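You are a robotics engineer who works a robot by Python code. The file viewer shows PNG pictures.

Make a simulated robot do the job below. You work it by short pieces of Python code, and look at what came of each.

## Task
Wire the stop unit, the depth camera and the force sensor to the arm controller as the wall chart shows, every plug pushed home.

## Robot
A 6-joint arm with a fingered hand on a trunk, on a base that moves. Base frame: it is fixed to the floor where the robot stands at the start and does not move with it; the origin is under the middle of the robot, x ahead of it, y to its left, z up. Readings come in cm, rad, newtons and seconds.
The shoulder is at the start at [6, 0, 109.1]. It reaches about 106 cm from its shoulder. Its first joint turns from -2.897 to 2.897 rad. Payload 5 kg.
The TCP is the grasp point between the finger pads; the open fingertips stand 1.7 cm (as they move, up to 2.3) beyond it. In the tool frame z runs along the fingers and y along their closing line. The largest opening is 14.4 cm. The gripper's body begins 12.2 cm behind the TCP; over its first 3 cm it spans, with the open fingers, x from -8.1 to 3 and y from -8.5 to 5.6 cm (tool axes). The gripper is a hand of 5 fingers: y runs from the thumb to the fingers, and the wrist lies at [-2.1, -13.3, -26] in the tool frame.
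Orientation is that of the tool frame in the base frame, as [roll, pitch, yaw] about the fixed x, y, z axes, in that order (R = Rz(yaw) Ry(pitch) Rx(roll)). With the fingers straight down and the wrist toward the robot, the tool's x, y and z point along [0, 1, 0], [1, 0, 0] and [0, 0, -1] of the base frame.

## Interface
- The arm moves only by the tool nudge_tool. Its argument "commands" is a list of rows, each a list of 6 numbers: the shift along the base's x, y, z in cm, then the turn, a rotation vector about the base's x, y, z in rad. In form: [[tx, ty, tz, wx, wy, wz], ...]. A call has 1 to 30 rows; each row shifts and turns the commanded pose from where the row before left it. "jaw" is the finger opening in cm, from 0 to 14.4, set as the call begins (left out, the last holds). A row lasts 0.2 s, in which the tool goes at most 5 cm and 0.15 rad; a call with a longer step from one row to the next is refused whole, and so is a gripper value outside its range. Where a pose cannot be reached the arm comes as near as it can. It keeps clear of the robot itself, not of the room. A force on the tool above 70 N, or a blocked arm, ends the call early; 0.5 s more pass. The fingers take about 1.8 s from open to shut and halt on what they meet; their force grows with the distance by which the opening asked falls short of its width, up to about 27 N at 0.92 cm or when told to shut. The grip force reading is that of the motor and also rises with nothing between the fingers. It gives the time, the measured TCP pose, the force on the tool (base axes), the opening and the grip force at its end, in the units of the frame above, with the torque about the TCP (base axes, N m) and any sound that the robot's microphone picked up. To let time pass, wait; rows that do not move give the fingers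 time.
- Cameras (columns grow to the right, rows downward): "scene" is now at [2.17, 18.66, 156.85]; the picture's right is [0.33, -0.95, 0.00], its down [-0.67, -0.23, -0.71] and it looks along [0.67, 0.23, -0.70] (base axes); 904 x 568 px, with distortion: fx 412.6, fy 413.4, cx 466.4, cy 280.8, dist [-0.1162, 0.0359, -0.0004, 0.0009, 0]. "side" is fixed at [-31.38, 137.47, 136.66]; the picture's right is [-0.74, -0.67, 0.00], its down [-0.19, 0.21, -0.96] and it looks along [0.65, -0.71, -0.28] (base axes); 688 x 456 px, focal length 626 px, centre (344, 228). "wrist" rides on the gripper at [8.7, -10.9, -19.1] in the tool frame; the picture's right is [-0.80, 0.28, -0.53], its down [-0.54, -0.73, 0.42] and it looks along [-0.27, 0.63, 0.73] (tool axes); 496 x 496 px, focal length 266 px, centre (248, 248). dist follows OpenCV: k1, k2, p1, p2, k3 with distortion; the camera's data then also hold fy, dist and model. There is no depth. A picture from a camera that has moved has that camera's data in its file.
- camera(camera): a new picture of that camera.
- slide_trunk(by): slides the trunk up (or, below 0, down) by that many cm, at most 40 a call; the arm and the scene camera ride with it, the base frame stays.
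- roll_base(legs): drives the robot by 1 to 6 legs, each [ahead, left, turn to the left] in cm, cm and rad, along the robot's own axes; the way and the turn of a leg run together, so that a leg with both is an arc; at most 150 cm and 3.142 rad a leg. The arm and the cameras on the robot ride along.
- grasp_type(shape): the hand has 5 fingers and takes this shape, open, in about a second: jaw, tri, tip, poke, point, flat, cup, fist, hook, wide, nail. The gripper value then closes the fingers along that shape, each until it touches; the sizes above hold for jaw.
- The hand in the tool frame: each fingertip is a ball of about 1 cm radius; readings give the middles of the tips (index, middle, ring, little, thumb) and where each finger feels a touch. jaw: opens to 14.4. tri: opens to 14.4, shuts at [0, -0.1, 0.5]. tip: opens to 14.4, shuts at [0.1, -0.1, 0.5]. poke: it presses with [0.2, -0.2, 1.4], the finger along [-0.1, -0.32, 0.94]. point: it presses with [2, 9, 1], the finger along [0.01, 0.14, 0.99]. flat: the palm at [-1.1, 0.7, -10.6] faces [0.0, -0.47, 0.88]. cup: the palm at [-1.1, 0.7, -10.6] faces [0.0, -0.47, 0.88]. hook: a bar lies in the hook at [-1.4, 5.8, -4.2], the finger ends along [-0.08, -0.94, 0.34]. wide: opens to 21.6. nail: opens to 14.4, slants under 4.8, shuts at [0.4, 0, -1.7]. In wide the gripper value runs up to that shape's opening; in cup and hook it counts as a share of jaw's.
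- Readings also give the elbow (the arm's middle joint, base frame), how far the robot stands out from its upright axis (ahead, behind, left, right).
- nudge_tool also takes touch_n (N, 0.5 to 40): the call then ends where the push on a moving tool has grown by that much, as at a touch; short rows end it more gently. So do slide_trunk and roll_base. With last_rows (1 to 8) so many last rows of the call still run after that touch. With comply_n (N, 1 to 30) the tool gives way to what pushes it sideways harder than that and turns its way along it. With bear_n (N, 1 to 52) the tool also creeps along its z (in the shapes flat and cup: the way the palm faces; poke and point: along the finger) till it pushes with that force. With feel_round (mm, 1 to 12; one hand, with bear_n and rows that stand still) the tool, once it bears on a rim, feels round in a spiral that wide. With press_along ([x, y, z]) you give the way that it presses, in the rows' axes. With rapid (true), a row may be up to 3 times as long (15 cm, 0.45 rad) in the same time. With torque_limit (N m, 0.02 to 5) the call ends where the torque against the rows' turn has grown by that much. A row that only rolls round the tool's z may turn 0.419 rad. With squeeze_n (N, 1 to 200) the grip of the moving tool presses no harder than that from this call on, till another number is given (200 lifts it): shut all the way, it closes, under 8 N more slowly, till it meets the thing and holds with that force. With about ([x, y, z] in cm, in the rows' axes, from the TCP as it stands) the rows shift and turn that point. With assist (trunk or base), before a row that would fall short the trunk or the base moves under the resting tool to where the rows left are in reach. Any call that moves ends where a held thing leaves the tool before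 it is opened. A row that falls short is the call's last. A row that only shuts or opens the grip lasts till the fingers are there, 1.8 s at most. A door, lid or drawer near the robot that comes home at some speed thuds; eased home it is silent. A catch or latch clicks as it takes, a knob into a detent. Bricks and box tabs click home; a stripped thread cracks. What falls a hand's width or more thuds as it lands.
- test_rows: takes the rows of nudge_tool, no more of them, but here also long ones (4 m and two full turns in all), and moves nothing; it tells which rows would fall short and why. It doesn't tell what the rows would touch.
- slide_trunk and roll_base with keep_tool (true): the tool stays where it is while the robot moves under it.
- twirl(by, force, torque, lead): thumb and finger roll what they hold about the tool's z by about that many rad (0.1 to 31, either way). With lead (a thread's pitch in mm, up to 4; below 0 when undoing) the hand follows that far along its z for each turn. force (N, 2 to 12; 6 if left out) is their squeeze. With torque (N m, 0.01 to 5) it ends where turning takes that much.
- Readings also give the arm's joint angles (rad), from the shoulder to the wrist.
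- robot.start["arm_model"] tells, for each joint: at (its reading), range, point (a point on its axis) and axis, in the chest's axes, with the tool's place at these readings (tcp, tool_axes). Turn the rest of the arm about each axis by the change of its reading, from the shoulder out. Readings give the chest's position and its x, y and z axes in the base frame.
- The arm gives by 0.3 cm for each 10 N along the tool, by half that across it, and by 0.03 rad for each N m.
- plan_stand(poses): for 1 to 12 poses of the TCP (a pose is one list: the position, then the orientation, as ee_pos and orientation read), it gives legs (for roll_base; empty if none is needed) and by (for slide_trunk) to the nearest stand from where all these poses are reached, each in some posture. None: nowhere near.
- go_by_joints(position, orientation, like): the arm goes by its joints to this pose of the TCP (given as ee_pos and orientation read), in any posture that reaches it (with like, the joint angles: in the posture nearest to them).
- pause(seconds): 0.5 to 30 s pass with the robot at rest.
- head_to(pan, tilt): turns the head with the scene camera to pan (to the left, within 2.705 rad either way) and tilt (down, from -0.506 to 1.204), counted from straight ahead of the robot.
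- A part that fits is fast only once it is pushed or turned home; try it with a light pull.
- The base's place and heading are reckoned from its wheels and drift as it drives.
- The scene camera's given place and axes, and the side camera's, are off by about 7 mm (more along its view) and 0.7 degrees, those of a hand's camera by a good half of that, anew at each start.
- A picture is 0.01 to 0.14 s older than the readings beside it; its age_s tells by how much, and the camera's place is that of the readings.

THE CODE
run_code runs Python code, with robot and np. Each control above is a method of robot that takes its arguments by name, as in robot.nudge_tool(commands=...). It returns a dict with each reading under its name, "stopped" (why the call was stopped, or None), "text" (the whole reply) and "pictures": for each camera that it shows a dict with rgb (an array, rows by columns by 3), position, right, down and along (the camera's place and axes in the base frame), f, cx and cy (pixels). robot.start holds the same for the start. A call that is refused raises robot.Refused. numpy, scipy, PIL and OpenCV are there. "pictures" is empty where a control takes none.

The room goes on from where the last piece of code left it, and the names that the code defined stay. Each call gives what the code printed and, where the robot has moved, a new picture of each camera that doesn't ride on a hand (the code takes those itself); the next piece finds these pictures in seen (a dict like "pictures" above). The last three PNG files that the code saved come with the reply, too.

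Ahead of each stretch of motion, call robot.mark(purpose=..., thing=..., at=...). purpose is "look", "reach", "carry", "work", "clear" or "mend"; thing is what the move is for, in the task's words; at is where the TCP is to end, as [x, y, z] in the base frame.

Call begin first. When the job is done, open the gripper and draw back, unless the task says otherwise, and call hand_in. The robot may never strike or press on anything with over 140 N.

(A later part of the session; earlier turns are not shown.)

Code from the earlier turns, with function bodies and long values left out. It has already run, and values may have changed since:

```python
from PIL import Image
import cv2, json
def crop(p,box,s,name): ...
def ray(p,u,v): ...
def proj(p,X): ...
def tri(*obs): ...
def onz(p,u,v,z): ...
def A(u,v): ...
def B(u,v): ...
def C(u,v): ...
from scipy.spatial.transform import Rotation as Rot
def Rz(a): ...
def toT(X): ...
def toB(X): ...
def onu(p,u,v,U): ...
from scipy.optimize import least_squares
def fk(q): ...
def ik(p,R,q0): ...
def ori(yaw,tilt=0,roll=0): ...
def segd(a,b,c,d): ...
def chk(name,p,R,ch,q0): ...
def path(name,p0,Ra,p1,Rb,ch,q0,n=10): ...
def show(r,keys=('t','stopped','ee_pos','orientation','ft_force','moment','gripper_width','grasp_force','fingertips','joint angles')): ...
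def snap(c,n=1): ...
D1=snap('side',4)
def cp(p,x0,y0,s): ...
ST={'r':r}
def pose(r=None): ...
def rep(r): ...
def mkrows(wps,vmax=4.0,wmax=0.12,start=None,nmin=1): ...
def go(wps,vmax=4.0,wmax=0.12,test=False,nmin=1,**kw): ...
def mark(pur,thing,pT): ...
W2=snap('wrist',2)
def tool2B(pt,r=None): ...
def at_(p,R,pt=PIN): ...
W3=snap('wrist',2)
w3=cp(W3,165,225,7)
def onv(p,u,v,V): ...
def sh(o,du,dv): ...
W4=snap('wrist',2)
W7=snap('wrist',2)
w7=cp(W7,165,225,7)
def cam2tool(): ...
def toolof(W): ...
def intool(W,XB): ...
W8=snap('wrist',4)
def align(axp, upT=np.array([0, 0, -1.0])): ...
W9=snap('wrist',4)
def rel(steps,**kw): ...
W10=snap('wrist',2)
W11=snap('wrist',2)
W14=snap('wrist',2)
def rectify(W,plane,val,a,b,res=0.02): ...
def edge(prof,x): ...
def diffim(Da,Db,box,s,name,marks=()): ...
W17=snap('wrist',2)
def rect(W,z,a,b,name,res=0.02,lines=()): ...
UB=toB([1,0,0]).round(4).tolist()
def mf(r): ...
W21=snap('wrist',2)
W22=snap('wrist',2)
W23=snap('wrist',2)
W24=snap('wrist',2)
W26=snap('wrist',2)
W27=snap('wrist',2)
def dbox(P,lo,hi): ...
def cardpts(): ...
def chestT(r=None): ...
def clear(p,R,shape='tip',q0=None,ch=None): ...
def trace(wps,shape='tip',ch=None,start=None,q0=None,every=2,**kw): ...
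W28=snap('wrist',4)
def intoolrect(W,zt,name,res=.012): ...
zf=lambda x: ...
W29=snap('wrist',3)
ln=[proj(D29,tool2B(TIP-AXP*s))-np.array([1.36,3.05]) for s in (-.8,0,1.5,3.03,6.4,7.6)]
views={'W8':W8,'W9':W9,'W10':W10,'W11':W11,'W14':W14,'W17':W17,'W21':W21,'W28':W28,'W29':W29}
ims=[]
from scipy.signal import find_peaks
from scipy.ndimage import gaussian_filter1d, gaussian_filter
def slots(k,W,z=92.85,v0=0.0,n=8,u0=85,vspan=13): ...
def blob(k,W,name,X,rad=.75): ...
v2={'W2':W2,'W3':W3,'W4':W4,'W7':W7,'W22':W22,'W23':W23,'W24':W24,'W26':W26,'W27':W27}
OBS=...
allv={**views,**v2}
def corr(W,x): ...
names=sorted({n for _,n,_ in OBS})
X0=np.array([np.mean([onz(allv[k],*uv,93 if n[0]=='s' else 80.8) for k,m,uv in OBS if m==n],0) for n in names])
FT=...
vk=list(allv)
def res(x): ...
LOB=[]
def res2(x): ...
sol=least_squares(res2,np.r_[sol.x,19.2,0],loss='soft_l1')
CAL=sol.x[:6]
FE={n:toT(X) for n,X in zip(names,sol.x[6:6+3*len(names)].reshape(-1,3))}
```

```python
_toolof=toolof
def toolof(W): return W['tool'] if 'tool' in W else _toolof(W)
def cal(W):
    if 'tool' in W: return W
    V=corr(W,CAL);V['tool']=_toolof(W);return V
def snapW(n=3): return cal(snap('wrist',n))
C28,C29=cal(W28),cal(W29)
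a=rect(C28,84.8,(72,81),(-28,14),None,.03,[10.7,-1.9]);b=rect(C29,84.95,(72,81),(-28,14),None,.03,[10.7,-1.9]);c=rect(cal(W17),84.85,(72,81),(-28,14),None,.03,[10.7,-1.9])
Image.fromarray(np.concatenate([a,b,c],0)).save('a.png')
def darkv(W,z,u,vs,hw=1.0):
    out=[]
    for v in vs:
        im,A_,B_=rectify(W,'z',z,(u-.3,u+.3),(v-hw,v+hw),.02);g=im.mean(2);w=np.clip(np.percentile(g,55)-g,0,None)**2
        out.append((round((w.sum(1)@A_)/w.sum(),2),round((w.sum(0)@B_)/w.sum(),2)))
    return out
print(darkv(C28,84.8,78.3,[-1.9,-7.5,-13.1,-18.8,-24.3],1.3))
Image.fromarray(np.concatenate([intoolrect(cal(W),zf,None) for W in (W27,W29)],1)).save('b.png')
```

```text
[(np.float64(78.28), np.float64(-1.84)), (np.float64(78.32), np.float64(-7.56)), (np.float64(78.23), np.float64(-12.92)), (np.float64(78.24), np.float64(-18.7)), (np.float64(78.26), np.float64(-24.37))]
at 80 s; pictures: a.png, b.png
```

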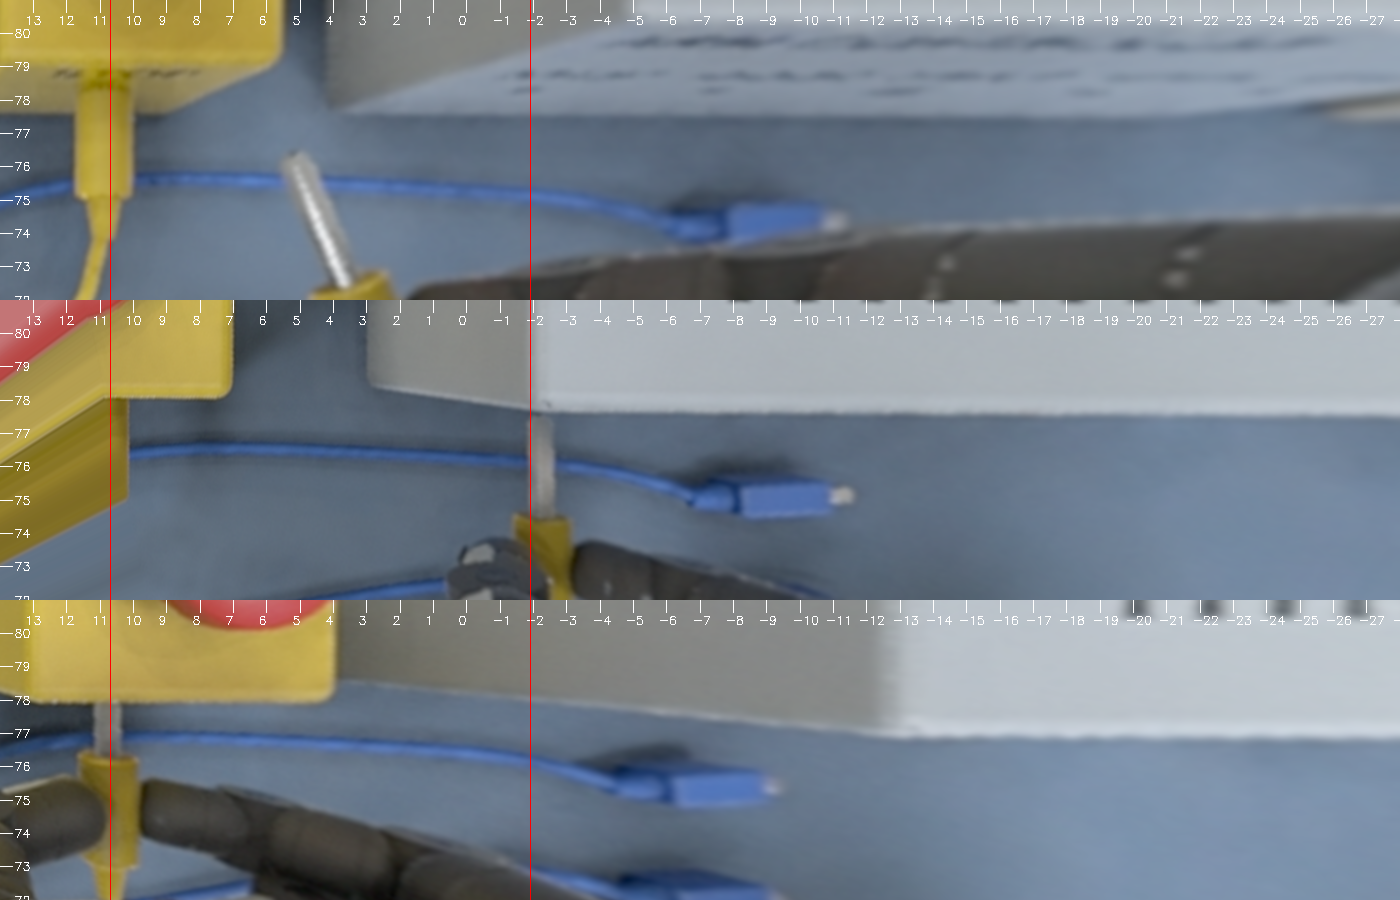

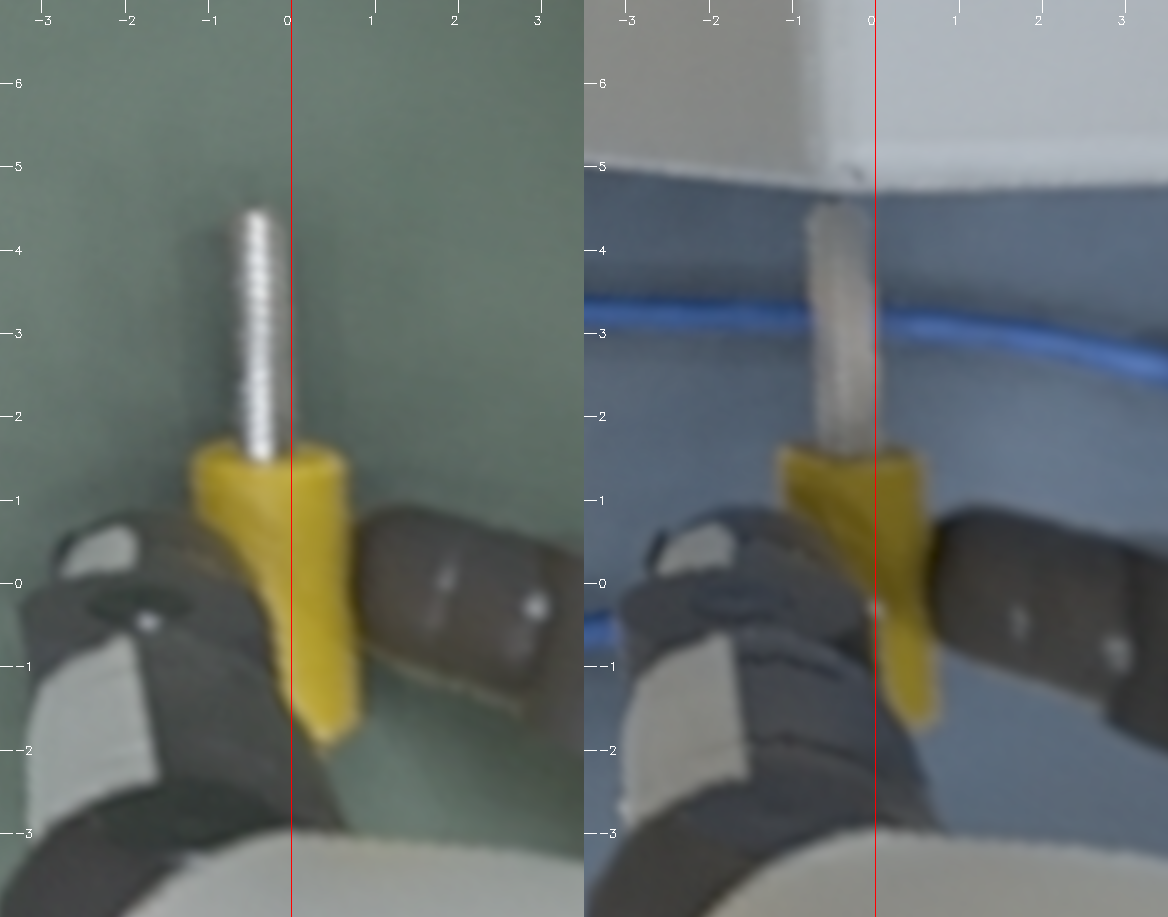

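```python
TIP=np.array([4.55,-0.42,1.63])
mark('work','yellow plug into the controller STOP socket',[76.6,-2.2,85.8])
r=rel([[.2,.15,-.05],[.2,.13,-.04],[.15,.07,-.02]]+[[.08,0,0]]*14,touch_n=2)
W30=snapW(2);D30=snap('side',3)
Image.fromarray(intoolrect(W30,zf,None)).save('b.png');diffim(D30,D1,(330,236,372,262),16,'c.png',ln)
```

```text
t 84.0 stop stopped in row 17: the force on the tool changed by as much as was asked; the commanded pose now lies on the row's line, as far along as the tool got TCP [74.3  -2.17 85.9 ] yaw -2.0 z [ 0.14 -0.   -0.99] F [-0.98  0.21  2.1 ] M [-0.02 -0.05 -0.02] w 0.99 g 24.0
   tips [0.19, 1.22, 0.51] [-0.01, -1.62, 0.43] q [-0.089, 0.897, 0.0, 1.422, -1.168, 0.918, 1.845] chz 117.66
   > touch: [[0.07, 0.59, 0.72], -, -, -, [0.01, -0.91, 0.75]]
   > joints allow a turn about the tool's z of: [1.047, -0.873]
   > stopped in row 17: the force on the tool changed by as much as was asked; the commanded pose now lies on the row's line, as far along as the tool got
   plug tip [79.04 -1.91 84.92]
at 84 s; pictures: scene, side, b.png, c.png
```

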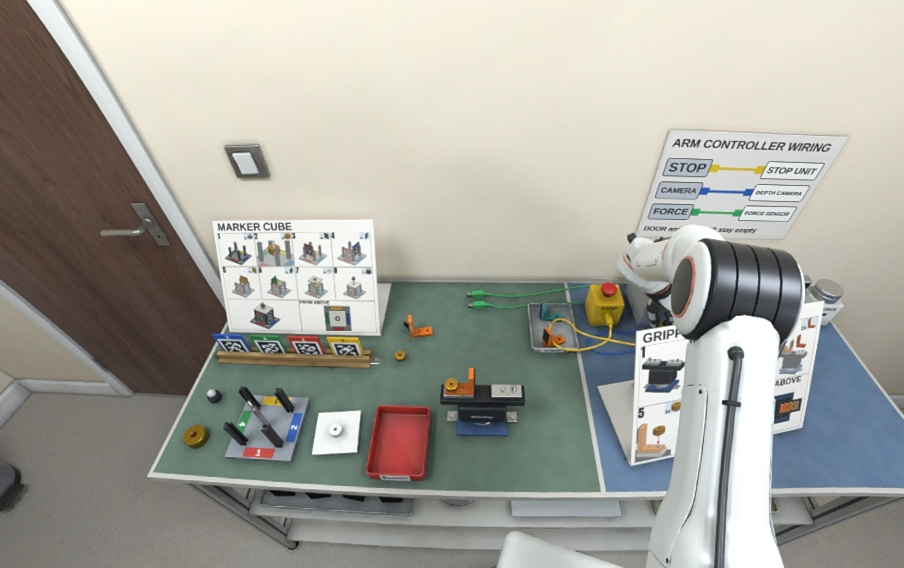

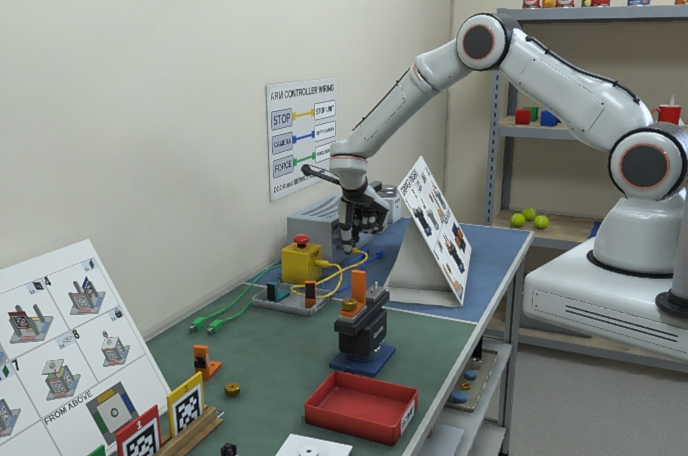

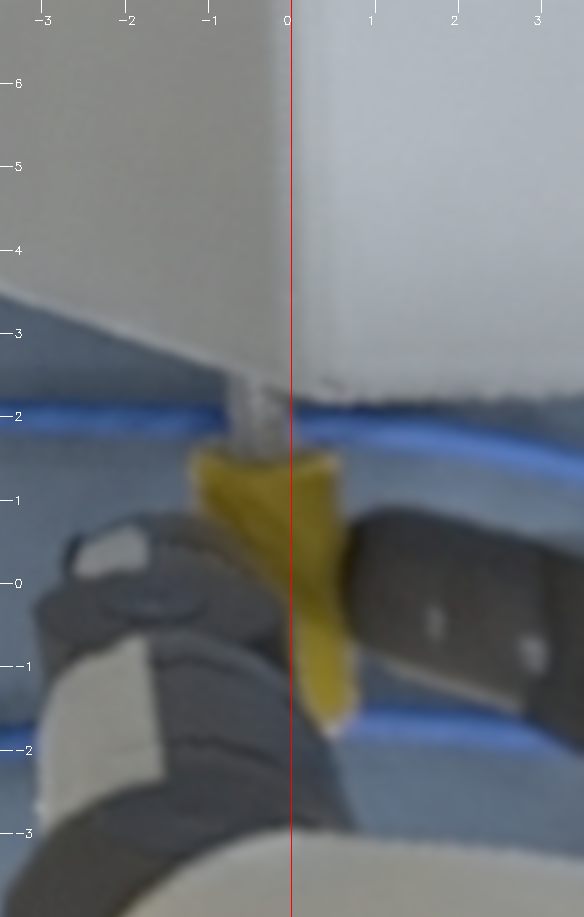

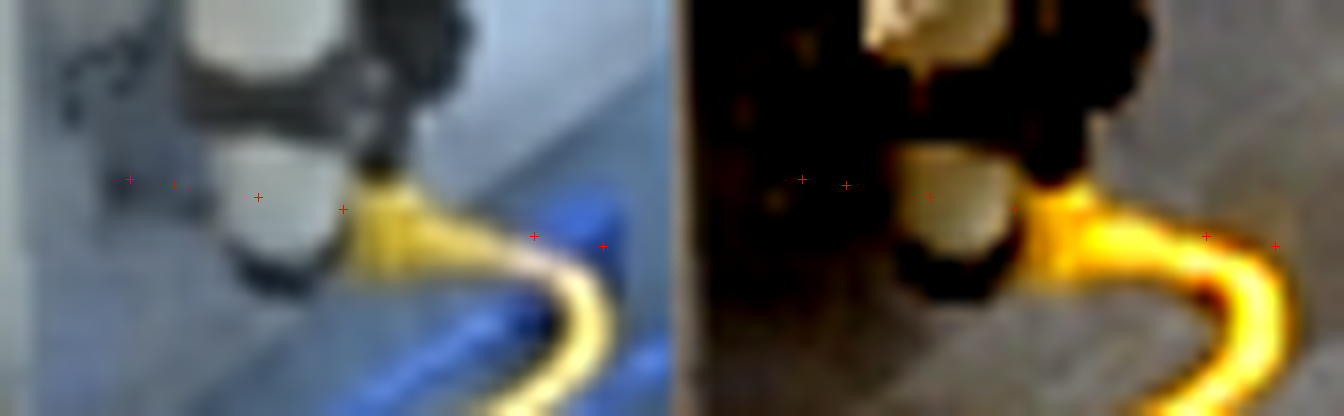

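```python
r=rel([[0.03,.01,.04]]*4+[[0,0,0]]*8,bear_n=15,press_along=UB);print(mf(r))
W31=snapW(2);D31=snap('side',3)
Image.fromarray(intoolrect(W31,zf,None)).save('b.png');diffim(D31,D1,(330,236,372,262),16,'c.png',ln)
```

```text
t 86.8 stop stopped in row 12: the held thing left the tool; the commanded pose is now the measured one TCP [75.75 -2.03 86.51] yaw -2.0 z [ 0.14 -0.   -0.99] F [-1.34  1.06  2.9 ] M [0.   0.01 0.02] w 0.58 g 5.4
   tips [0.37, 0.91, 0.44] [-0.14, -0.96, 0.38] q [-0.096, 0.918, 0.0, 1.36, -1.143, 0.953, 1.791] chz 117.65
   > mean force: [-7.53, -1.36, 7.99]
   > touch: [-, -, -, -, [-0.13, -0.32, 1.01]]
   > joints allow a turn about the tool's z of: [0.873, -0.873]
   > stopped in row 12: the held thing left the tool; the commanded pose is now the measured one
   plug tip [80.5  -1.77 85.52]
[-7.58  1.02  7.99]
at 87 s; pictures: scene, side, b.png, c.png
```

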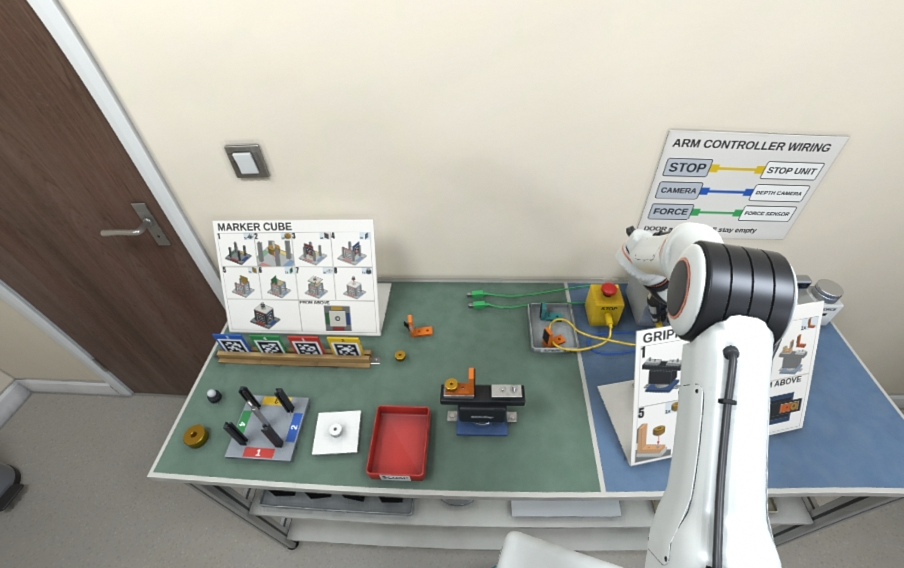

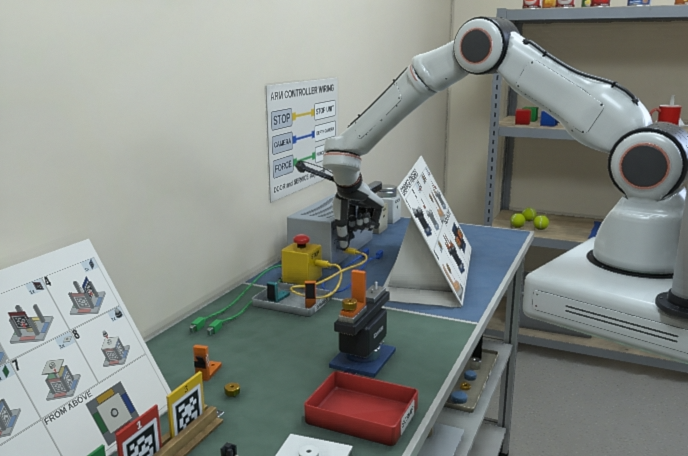

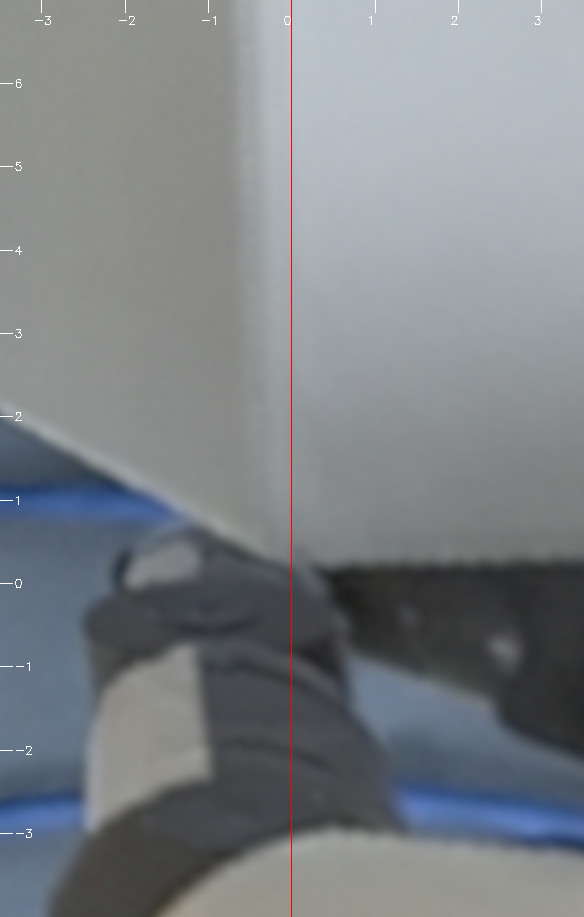

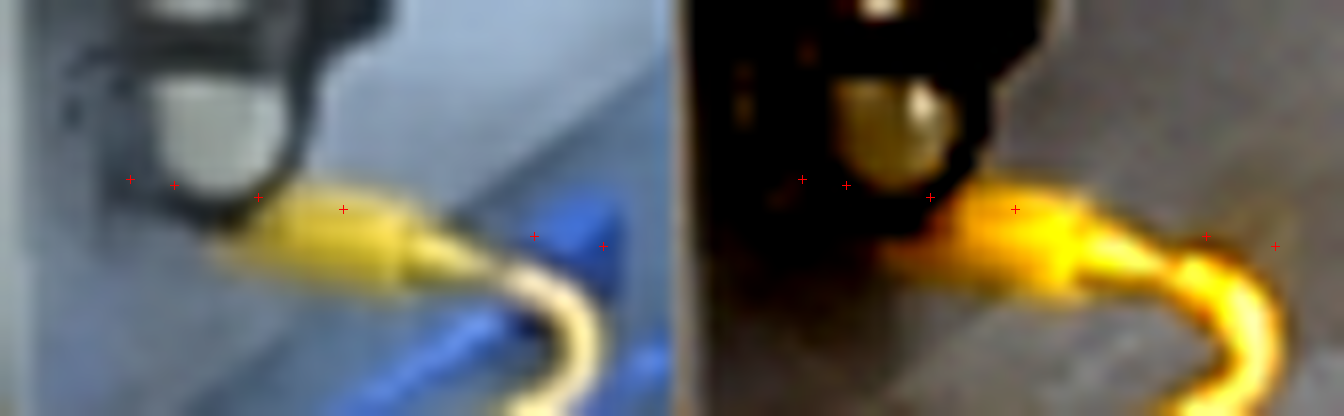

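```python
p,R=pose()
mark('mend','yellow plug in the controller STOP socket',[74,-2.2,83.2])
go([(p+[-.3,0,.6],R),(p+[-1.7,-.1,1.6],ori(0,10))],vmax=.6,wmax=.03,jaw=3)
r=rep(robot.grasp_type(shape='nail'))
W32=snapW(3);D32=snap('side',4)
rect(W32,84.6,(69,80),(-7,3),'a.png',.013,[-1.9]);diffim(D32,D1,(330,236,372,262),16,'c.png',ln)
```

```text
t 88.5 stop None TCP [73.96 -2.14 87.94] yaw -0.2 z [ 0.17  0.   -0.98] F [-0.06 -0.82  0.5 ] M [-0.02  0.02  0.01] w 2.99 g 0.0
   tips [-0.04, 2.42, 0.49] [0.03, -2.61, 0.43] q [-0.08, 0.826, 0.0, 1.499, -1.185, 0.857, 1.878] chz 117.65
   > joints allow a turn about the tool's z of: [1.222, -0.698]
t 89.4 stop None TCP [73.97 -2.13 87.95] yaw -0.2 z [ 0.17  0.   -0.99] F [-0.35  0.53  0.1 ] M [0.04 0.04 0.  ] w 13.54 g 0.0
   tips [-0.06, 7.8, 0.5] [0.1, -7.98, 0.28] q [-0.08, 0.826, 0.0, 1.499, -1.183, 0.859, 1.876] chz 117.66
at 94 s; pictures: scene, side, a.png, c.png
```

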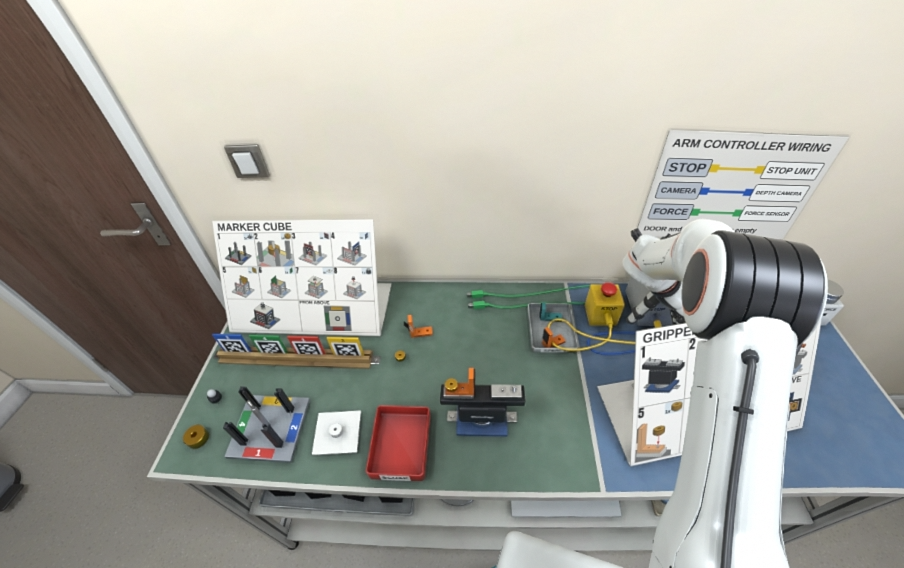

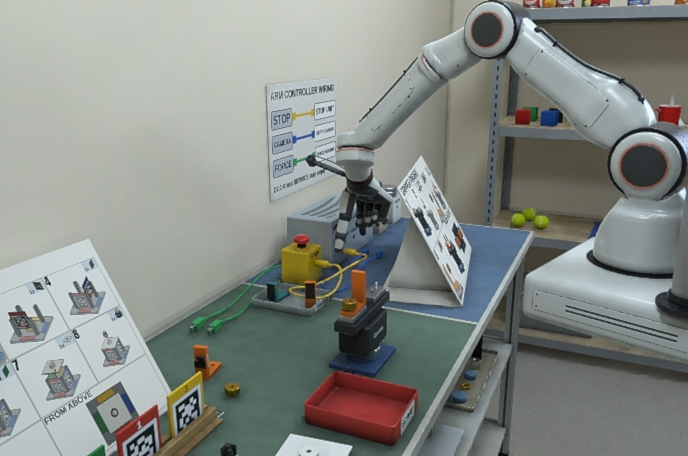

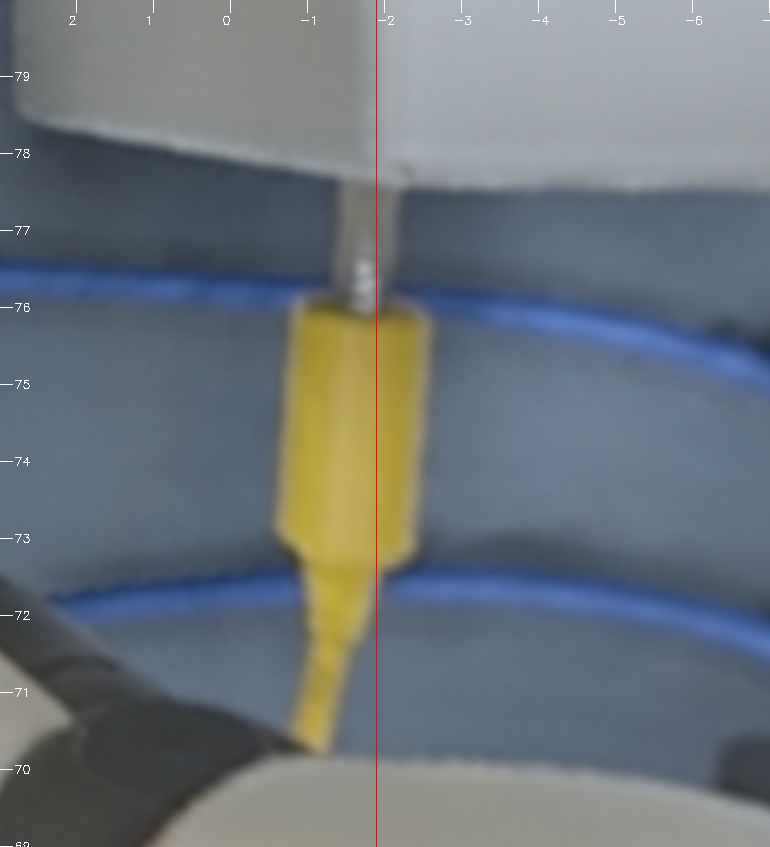

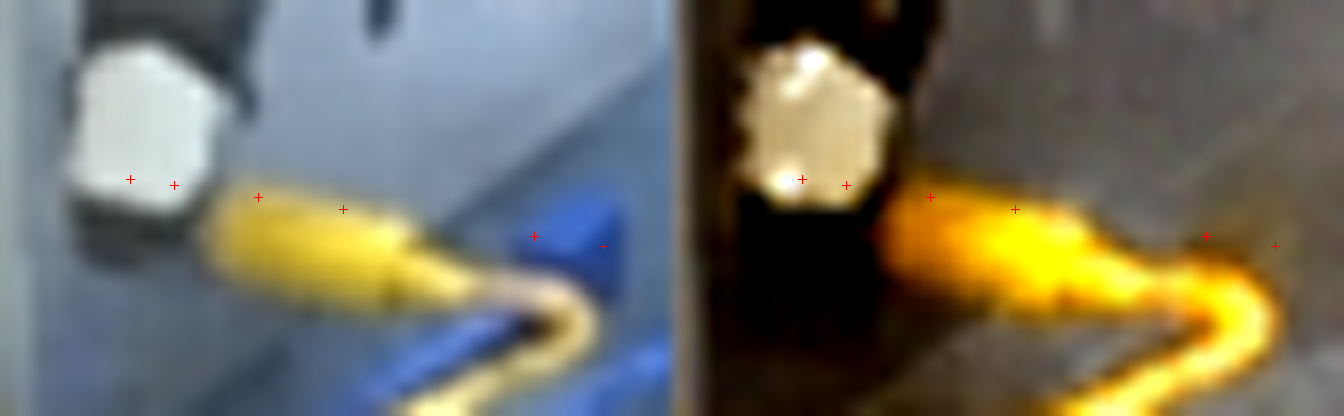

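```python
PIN=np.array([0.35,-0.15,-1.68])
Rg=ori(np.radians(-3),12.5)
wp=[at_([74.1,-1.6,87.6],Rg,PIN),at_([74.1,-1.6,84.58],Rg,PIN)]
print(clear(*wp[-1],'nail'))
go(wp[:1],vmax=.5,jaw=3.0,nmin=6)
go(wp[1:],vmax=.8,touch_n=3)
p,R=pose();print(p+R@PIN)
W33=snapW(2);D33=snap('side',3)
rect(W33,84.6,(69,80),(-7,3),'a.png',.013,[-1.9]);diffim(D33,D1,(330,236,372,262),16,'c.png',ln)
```

```text
(array([-0.1 ,  0.92,  0.  ,  1.49, -1.28,  0.82,  2.1 ]), np.float64(0.0), (np.float64(4.0), 23), (np.float64(2.9), 17), np.float64(14.3))
t 98.4 stop None TCP [74.14 -1.75 85.89] yaw -2.4 z [ 0.22 -0.01 -0.97] F [-0.1   0.03  0.7 ] M [-0.04  0.    0.  ] w 3.57 g 0.0
   tips [0.23, 2.59, -1.68] [0.18, -3.05, -1.59] q [-0.091, 0.857, 0.0, 1.52, -1.255, 0.826, 2.049] chz 117.66
   > joints allow a turn about the tool's z of: [1.396, -0.698]
t 100.3 stop None TCP [74.18 -1.77 82.82] yaw -3.0 z [ 0.21 -0.01 -0.98] F [-0.29  0.09  0.1 ] M [-0.01 -0.01  0.02] w 2.9 g 0.0
   tips [0.38, 2.48, -1.59] [0.27, -2.64, -1.85] q [-0.089, 0.92, 0.0, 1.489, -1.262, 0.815, 2.077] chz 117.66
   > joints allow a turn about the tool's z of: [1.222, -0.698]
[74.17 -1.62 84.54]
at 100 s; pictures: scene, side, a.png, c.png
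```

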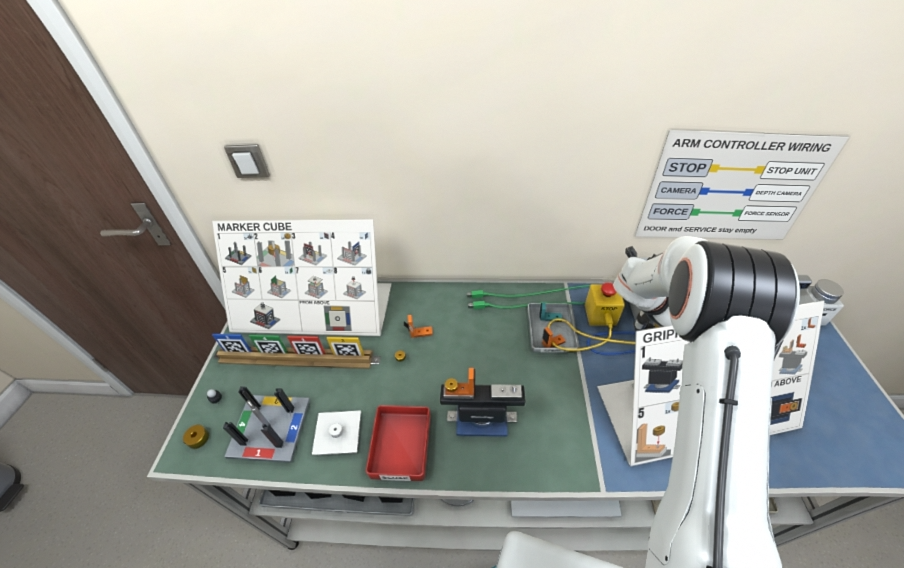

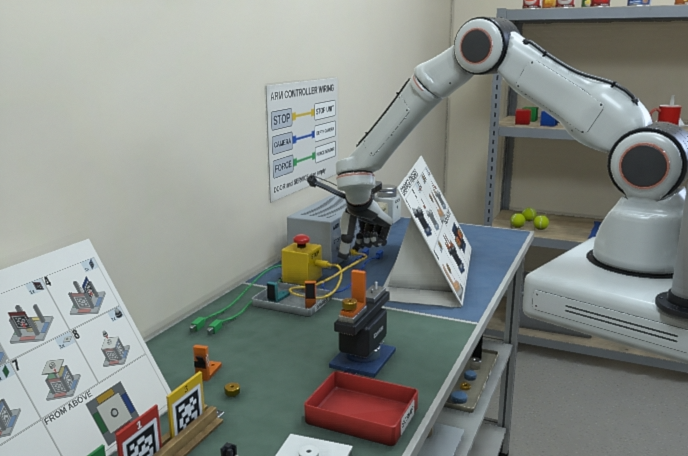

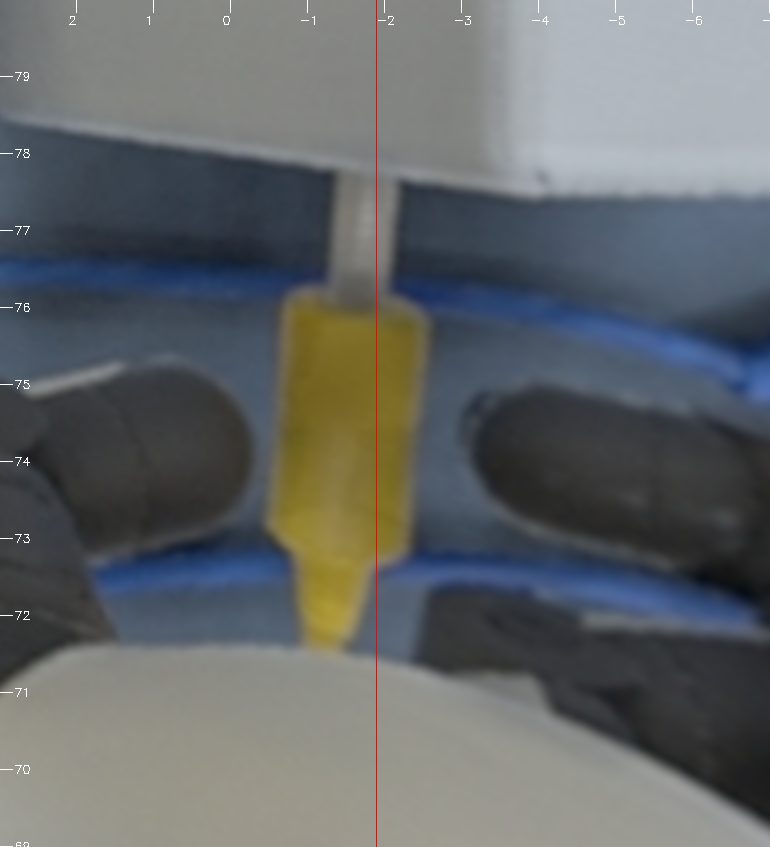

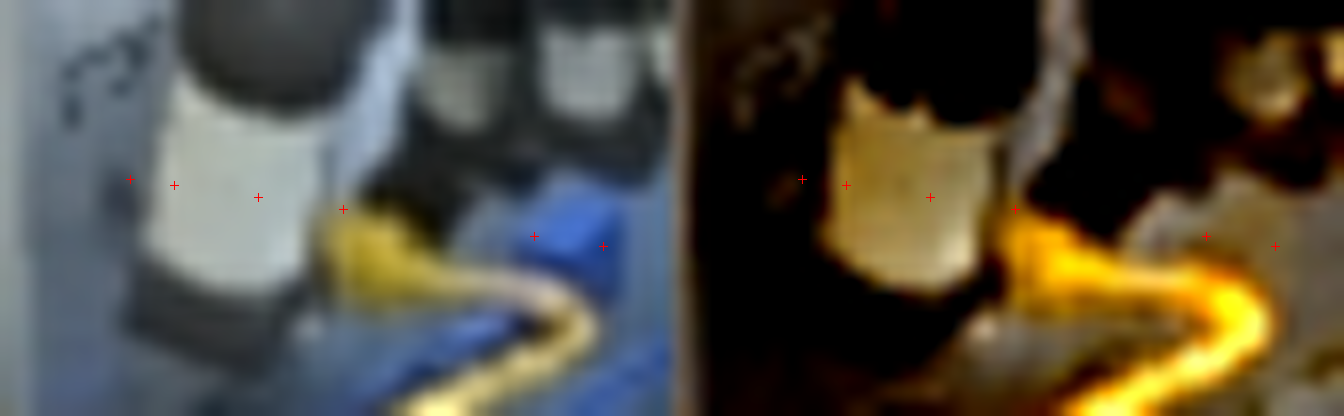

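```python
r=rel([[0,.05,0],[0,0,0],[0,0,0]],jaw=0,squeeze_n=7)
p,R=pose();M=np.array([78.35,-1.85,84.8]);dR=Rot.from_rotvec([0,np.radians(3.3),np.radians(3.8)]).as_matrix()
go([(M+dR@(p-M),dR@R)],vmax=.2,wmax=.025,jaw=0,squeeze_n=25)
r=rel([[0,0,0]]*3);print(mf(r));p,R=pose();print(p+R@PIN)
W34=snapW(2);D34=snap('side',3)
rect(W34,84.8,(69,80),(-7,3),'a.png',.013,[-1.85]);diffim(D34,D1,(330,236,372,262),16,'c.png',ln)
```

```text
t 102.2 stop None TCP [74.04 -1.81 83.05] yaw -3.0 z [ 0.21 -0.01 -0.98] F [-1.26 -0.64 -0.8 ] M [-0.01  0.01 -0.01] w 1.0 g 7.4
   tips [0.53, 1.4, -1.59] [0.31, -1.95, -1.77] q [-0.091, 0.918, 0.0, 1.489, -1.26, 0.817, 2.075] chz 117.66
   > mean force: [0.0, -0.15, 0.07]
   > touch: [[0.55, 0.61, -1.6], -, -, -, [0.27, -1.03, -1.76]]
   > joints allow a turn about the tool's z of: [1.222, -0.698]
   plug tip [78.85 -1.63 82.42]
t 103.7 stop None TCP [74.07 -2.03 83.07] yaw 0.5 z [ 0.16  0.   -0.99] F [ 0.2  -0.69 -1.  ] M [ 0.03  0.02 -0.06] w 0.87 g 24.6
   tips [0.56, 1.22, -1.49] [0.31, -1.73, -1.87] q [-0.082, 0.923, 0.0, 1.464, -1.227, 0.822, 1.948] chz 117.66
   > touch: [[0.45, 0.65, -1.6], -, -, -, [0.39, -1.01, -1.57]]
   > joints allow a turn about the tool's z of: [1.222, -0.698]
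t 104.4 stop None TCP [74.08 -2.04 83.07] yaw 0.5 z [ 0.16  0.   -0.99] F [-0.44  0.25  0.5 ] M [ 0.02 -0.02 -0.06] w 0.87 g 24.5
   tips [0.56, 1.22, -1.49] [0.31, -1.73, -1.87] q [-0.082, 0.922, 0.0, 1.464, -1.227, 0.82, 1.948] chz 117.66
   > mean force: [0.22, -0.44, 0.1]
   > touch: [[0.45, 0.66, -1.66], -, -, -, [0.25, -1.02, -1.72]]
   > joints allow a turn about the tool's z of: [1.222, -0.698]
   plug tip [78.83 -1.58 82.18]
[ 0.07 -0.49  0.1 ]
[74.16 -1.89 84.78]
at 104 s; pictures: scene, side, a.png, c.png
```

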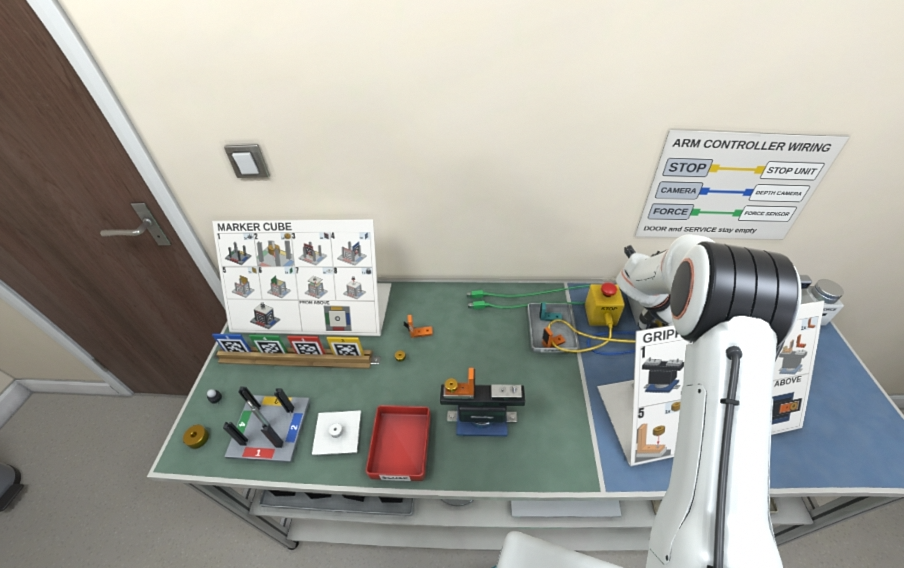

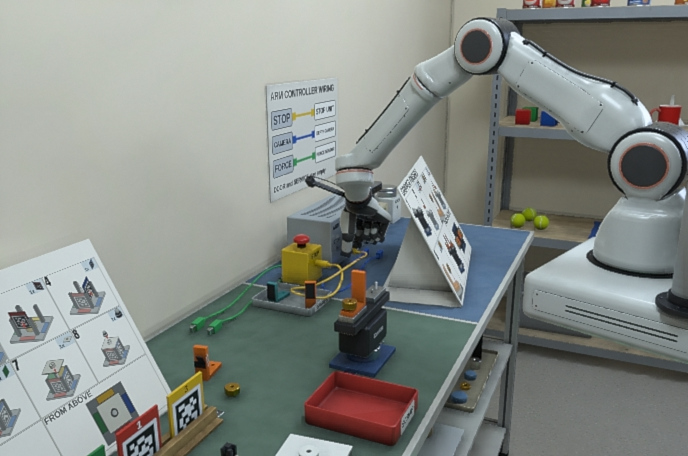

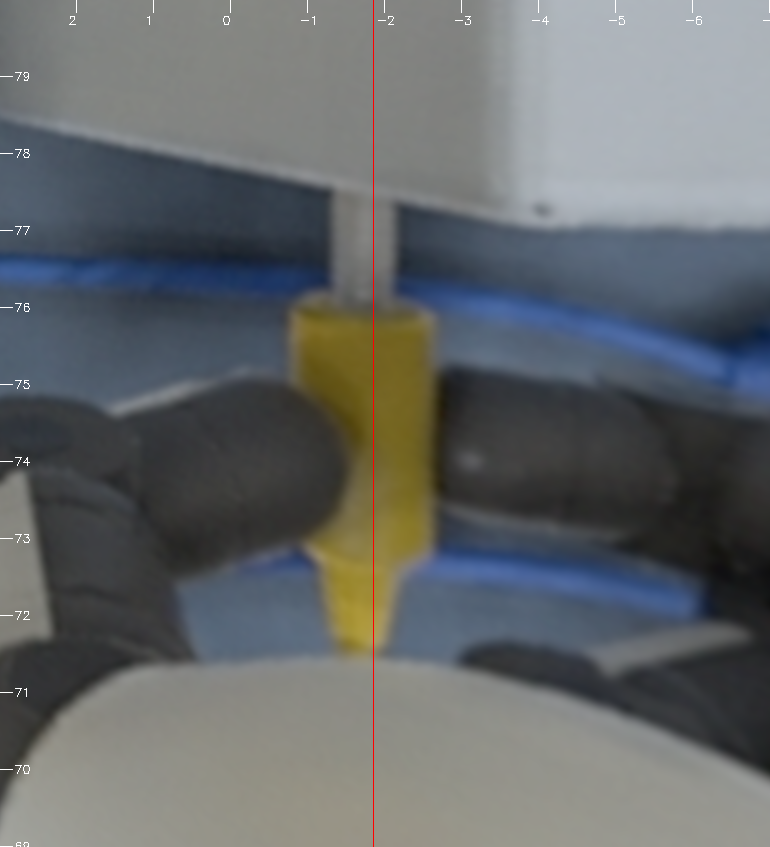

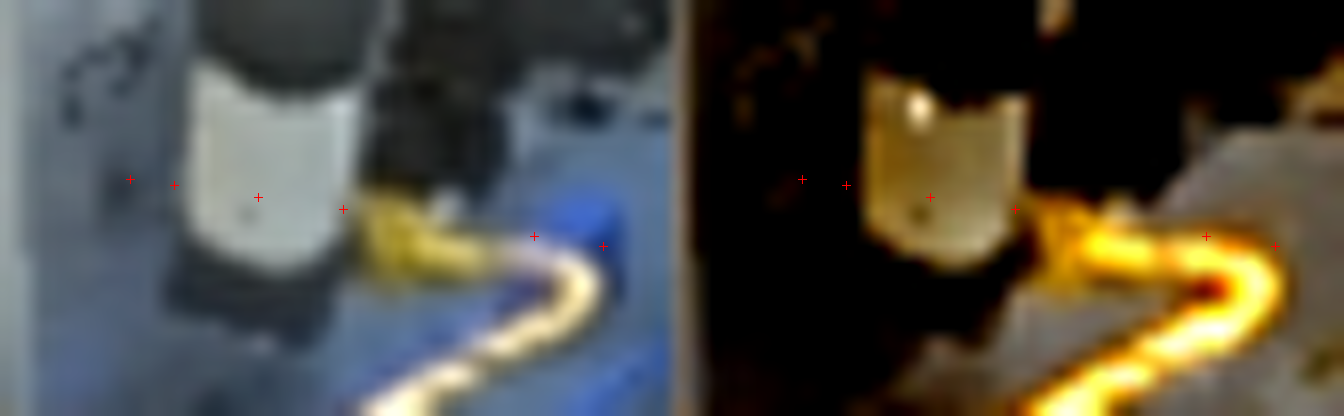

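```python
TIP=np.array([5.15,-0.2,-0.9])
r=rel([[0.03,.01,.05]]*4+[[0,0,0]]*3,bear_n=12,press_along=UB);print(mf(r))
def push(n,bear,k=.03):
    F=toT(ST['r']['ft_force'])*.5+mf(ST['r'])*.5
    dv=float(np.clip(F[1]*.02,-.08,.08));dz=float(np.clip(F[2]*k,-.12,.12))
    r=rel([[0.02,dv/2,dz/2]]*2+[[0,0,0]]*(n-2),bear_n=bear,press_along=UB);print('   mean',mf(r));return r
if r['stopped'] is None: r=push(7,15)
D35=snap('side',3);diffim(D35,D1,(330,236,372,262),16,'c.png',ln)
```

```text
t 106.0 stop None TCP [74.49 -2.07 83.2 ] yaw 0.2 z [ 0.16  0.01 -0.99] F [-11.35  -0.32   1.4 ] M [ 0.04 -0.21 -0.11] w 0.87 g 24.7
   tips [0.56, 1.22, -1.49] [0.19, -1.71, -1.85] q [-0.084, 0.934, 0.0, 1.44, -1.213, 0.834, 1.929] chz 117.59
   > mean force: [-10.09, -3.98, 0.7]
   > touch: [[0.39, 0.62, -1.63], -, -, -, [0.24, -0.86, -1.73]]
   > joints allow a turn about the tool's z of: [1.047, -0.698]
   plug tip [79.43 -1.86 84.91]
[-10.83  -0.68   0.7 ]
t 107.8 stop None TCP [75.09 -2.03 83.33] yaw 0.2 z [ 0.16  0.01 -0.99] F [-13.61   1.46   1.6 ] M [-0.04 -0.22 -0.08] w 0.89 g 24.9
   tips [0.56, 1.22, -1.49] [0.19, -1.71, -1.85] q [-0.086, 0.944, 0.0, 1.415, -1.203, 0.845, 1.909] chz 117.59
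   > mean force: [-9.55, -2.21, 1.43]
   > touch: [[0.34, 0.58, -1.67], -, -, -, [0.2, -0.99, -1.81]]
   > joints allow a turn about the tool's z of: [1.047, -0.698]
   plug tip [80.03 -1.82 85.03]
   mean [-9.77  0.84  1.43]
at 108 s; pictures: scene, side, c.png
```

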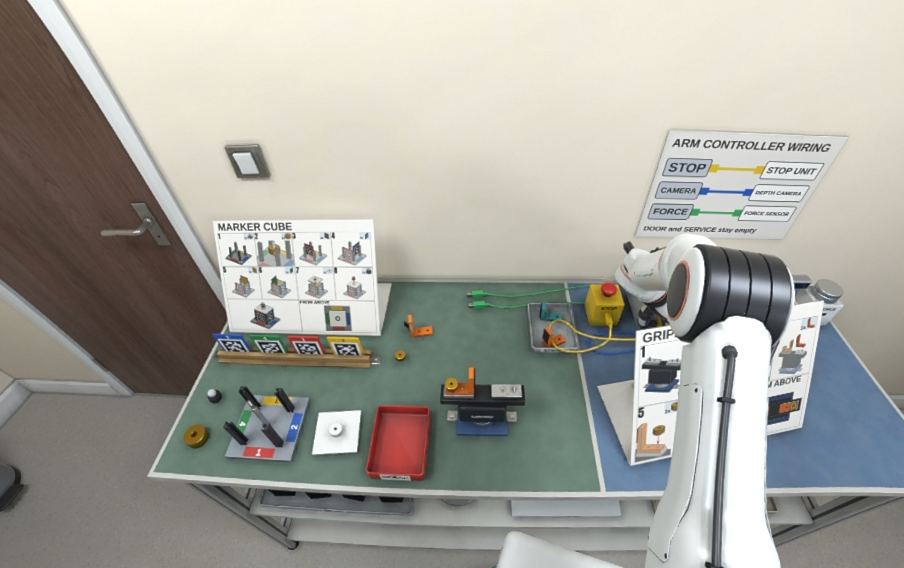

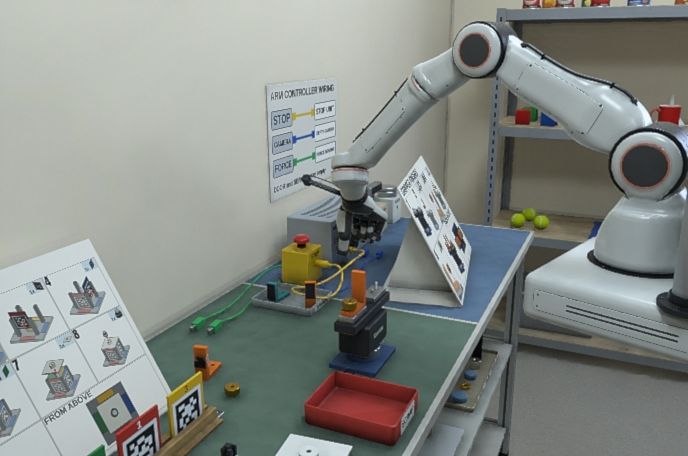

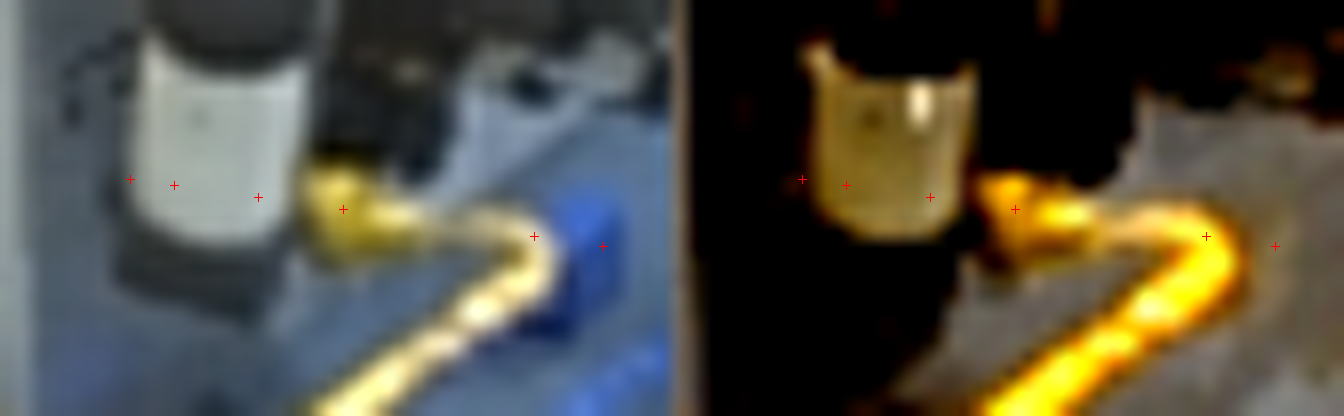

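```python
r=push(13,21,k=0.0)
D36=snap('side',3);diffim(D36,D1,(330,236,372,262),16,'c.png',ln)
```

```text
t 110.6 stop None TCP [75.51 -1.95 83.4 ] yaw -0.2 z [ 0.16  0.   -0.99] F [-19.7    3.43   2.  ] M [-0.05 -0.31 -0.11] w 0.9 g 25.5
   tips [0.56, 1.22, -1.49] [-0.13, -1.69, -1.9] q [-0.089, 0.956, 0.0, 1.395, -1.196, 0.853, 1.901] chz 117.59
   > mean force: [-19.38, -3.33, 2.8]
   > touch: [[0.33, 0.6, -1.58], -, -, -, [-0.03, -0.9, -1.72]]
   > joints allow a turn about the tool's z of: [0.873, -0.698]
   plug tip [80.44 -1.77 85.12]
   mean [-19.46   2.8    2.8 ]
at 111 s; pictures: scene, side, c.png
```

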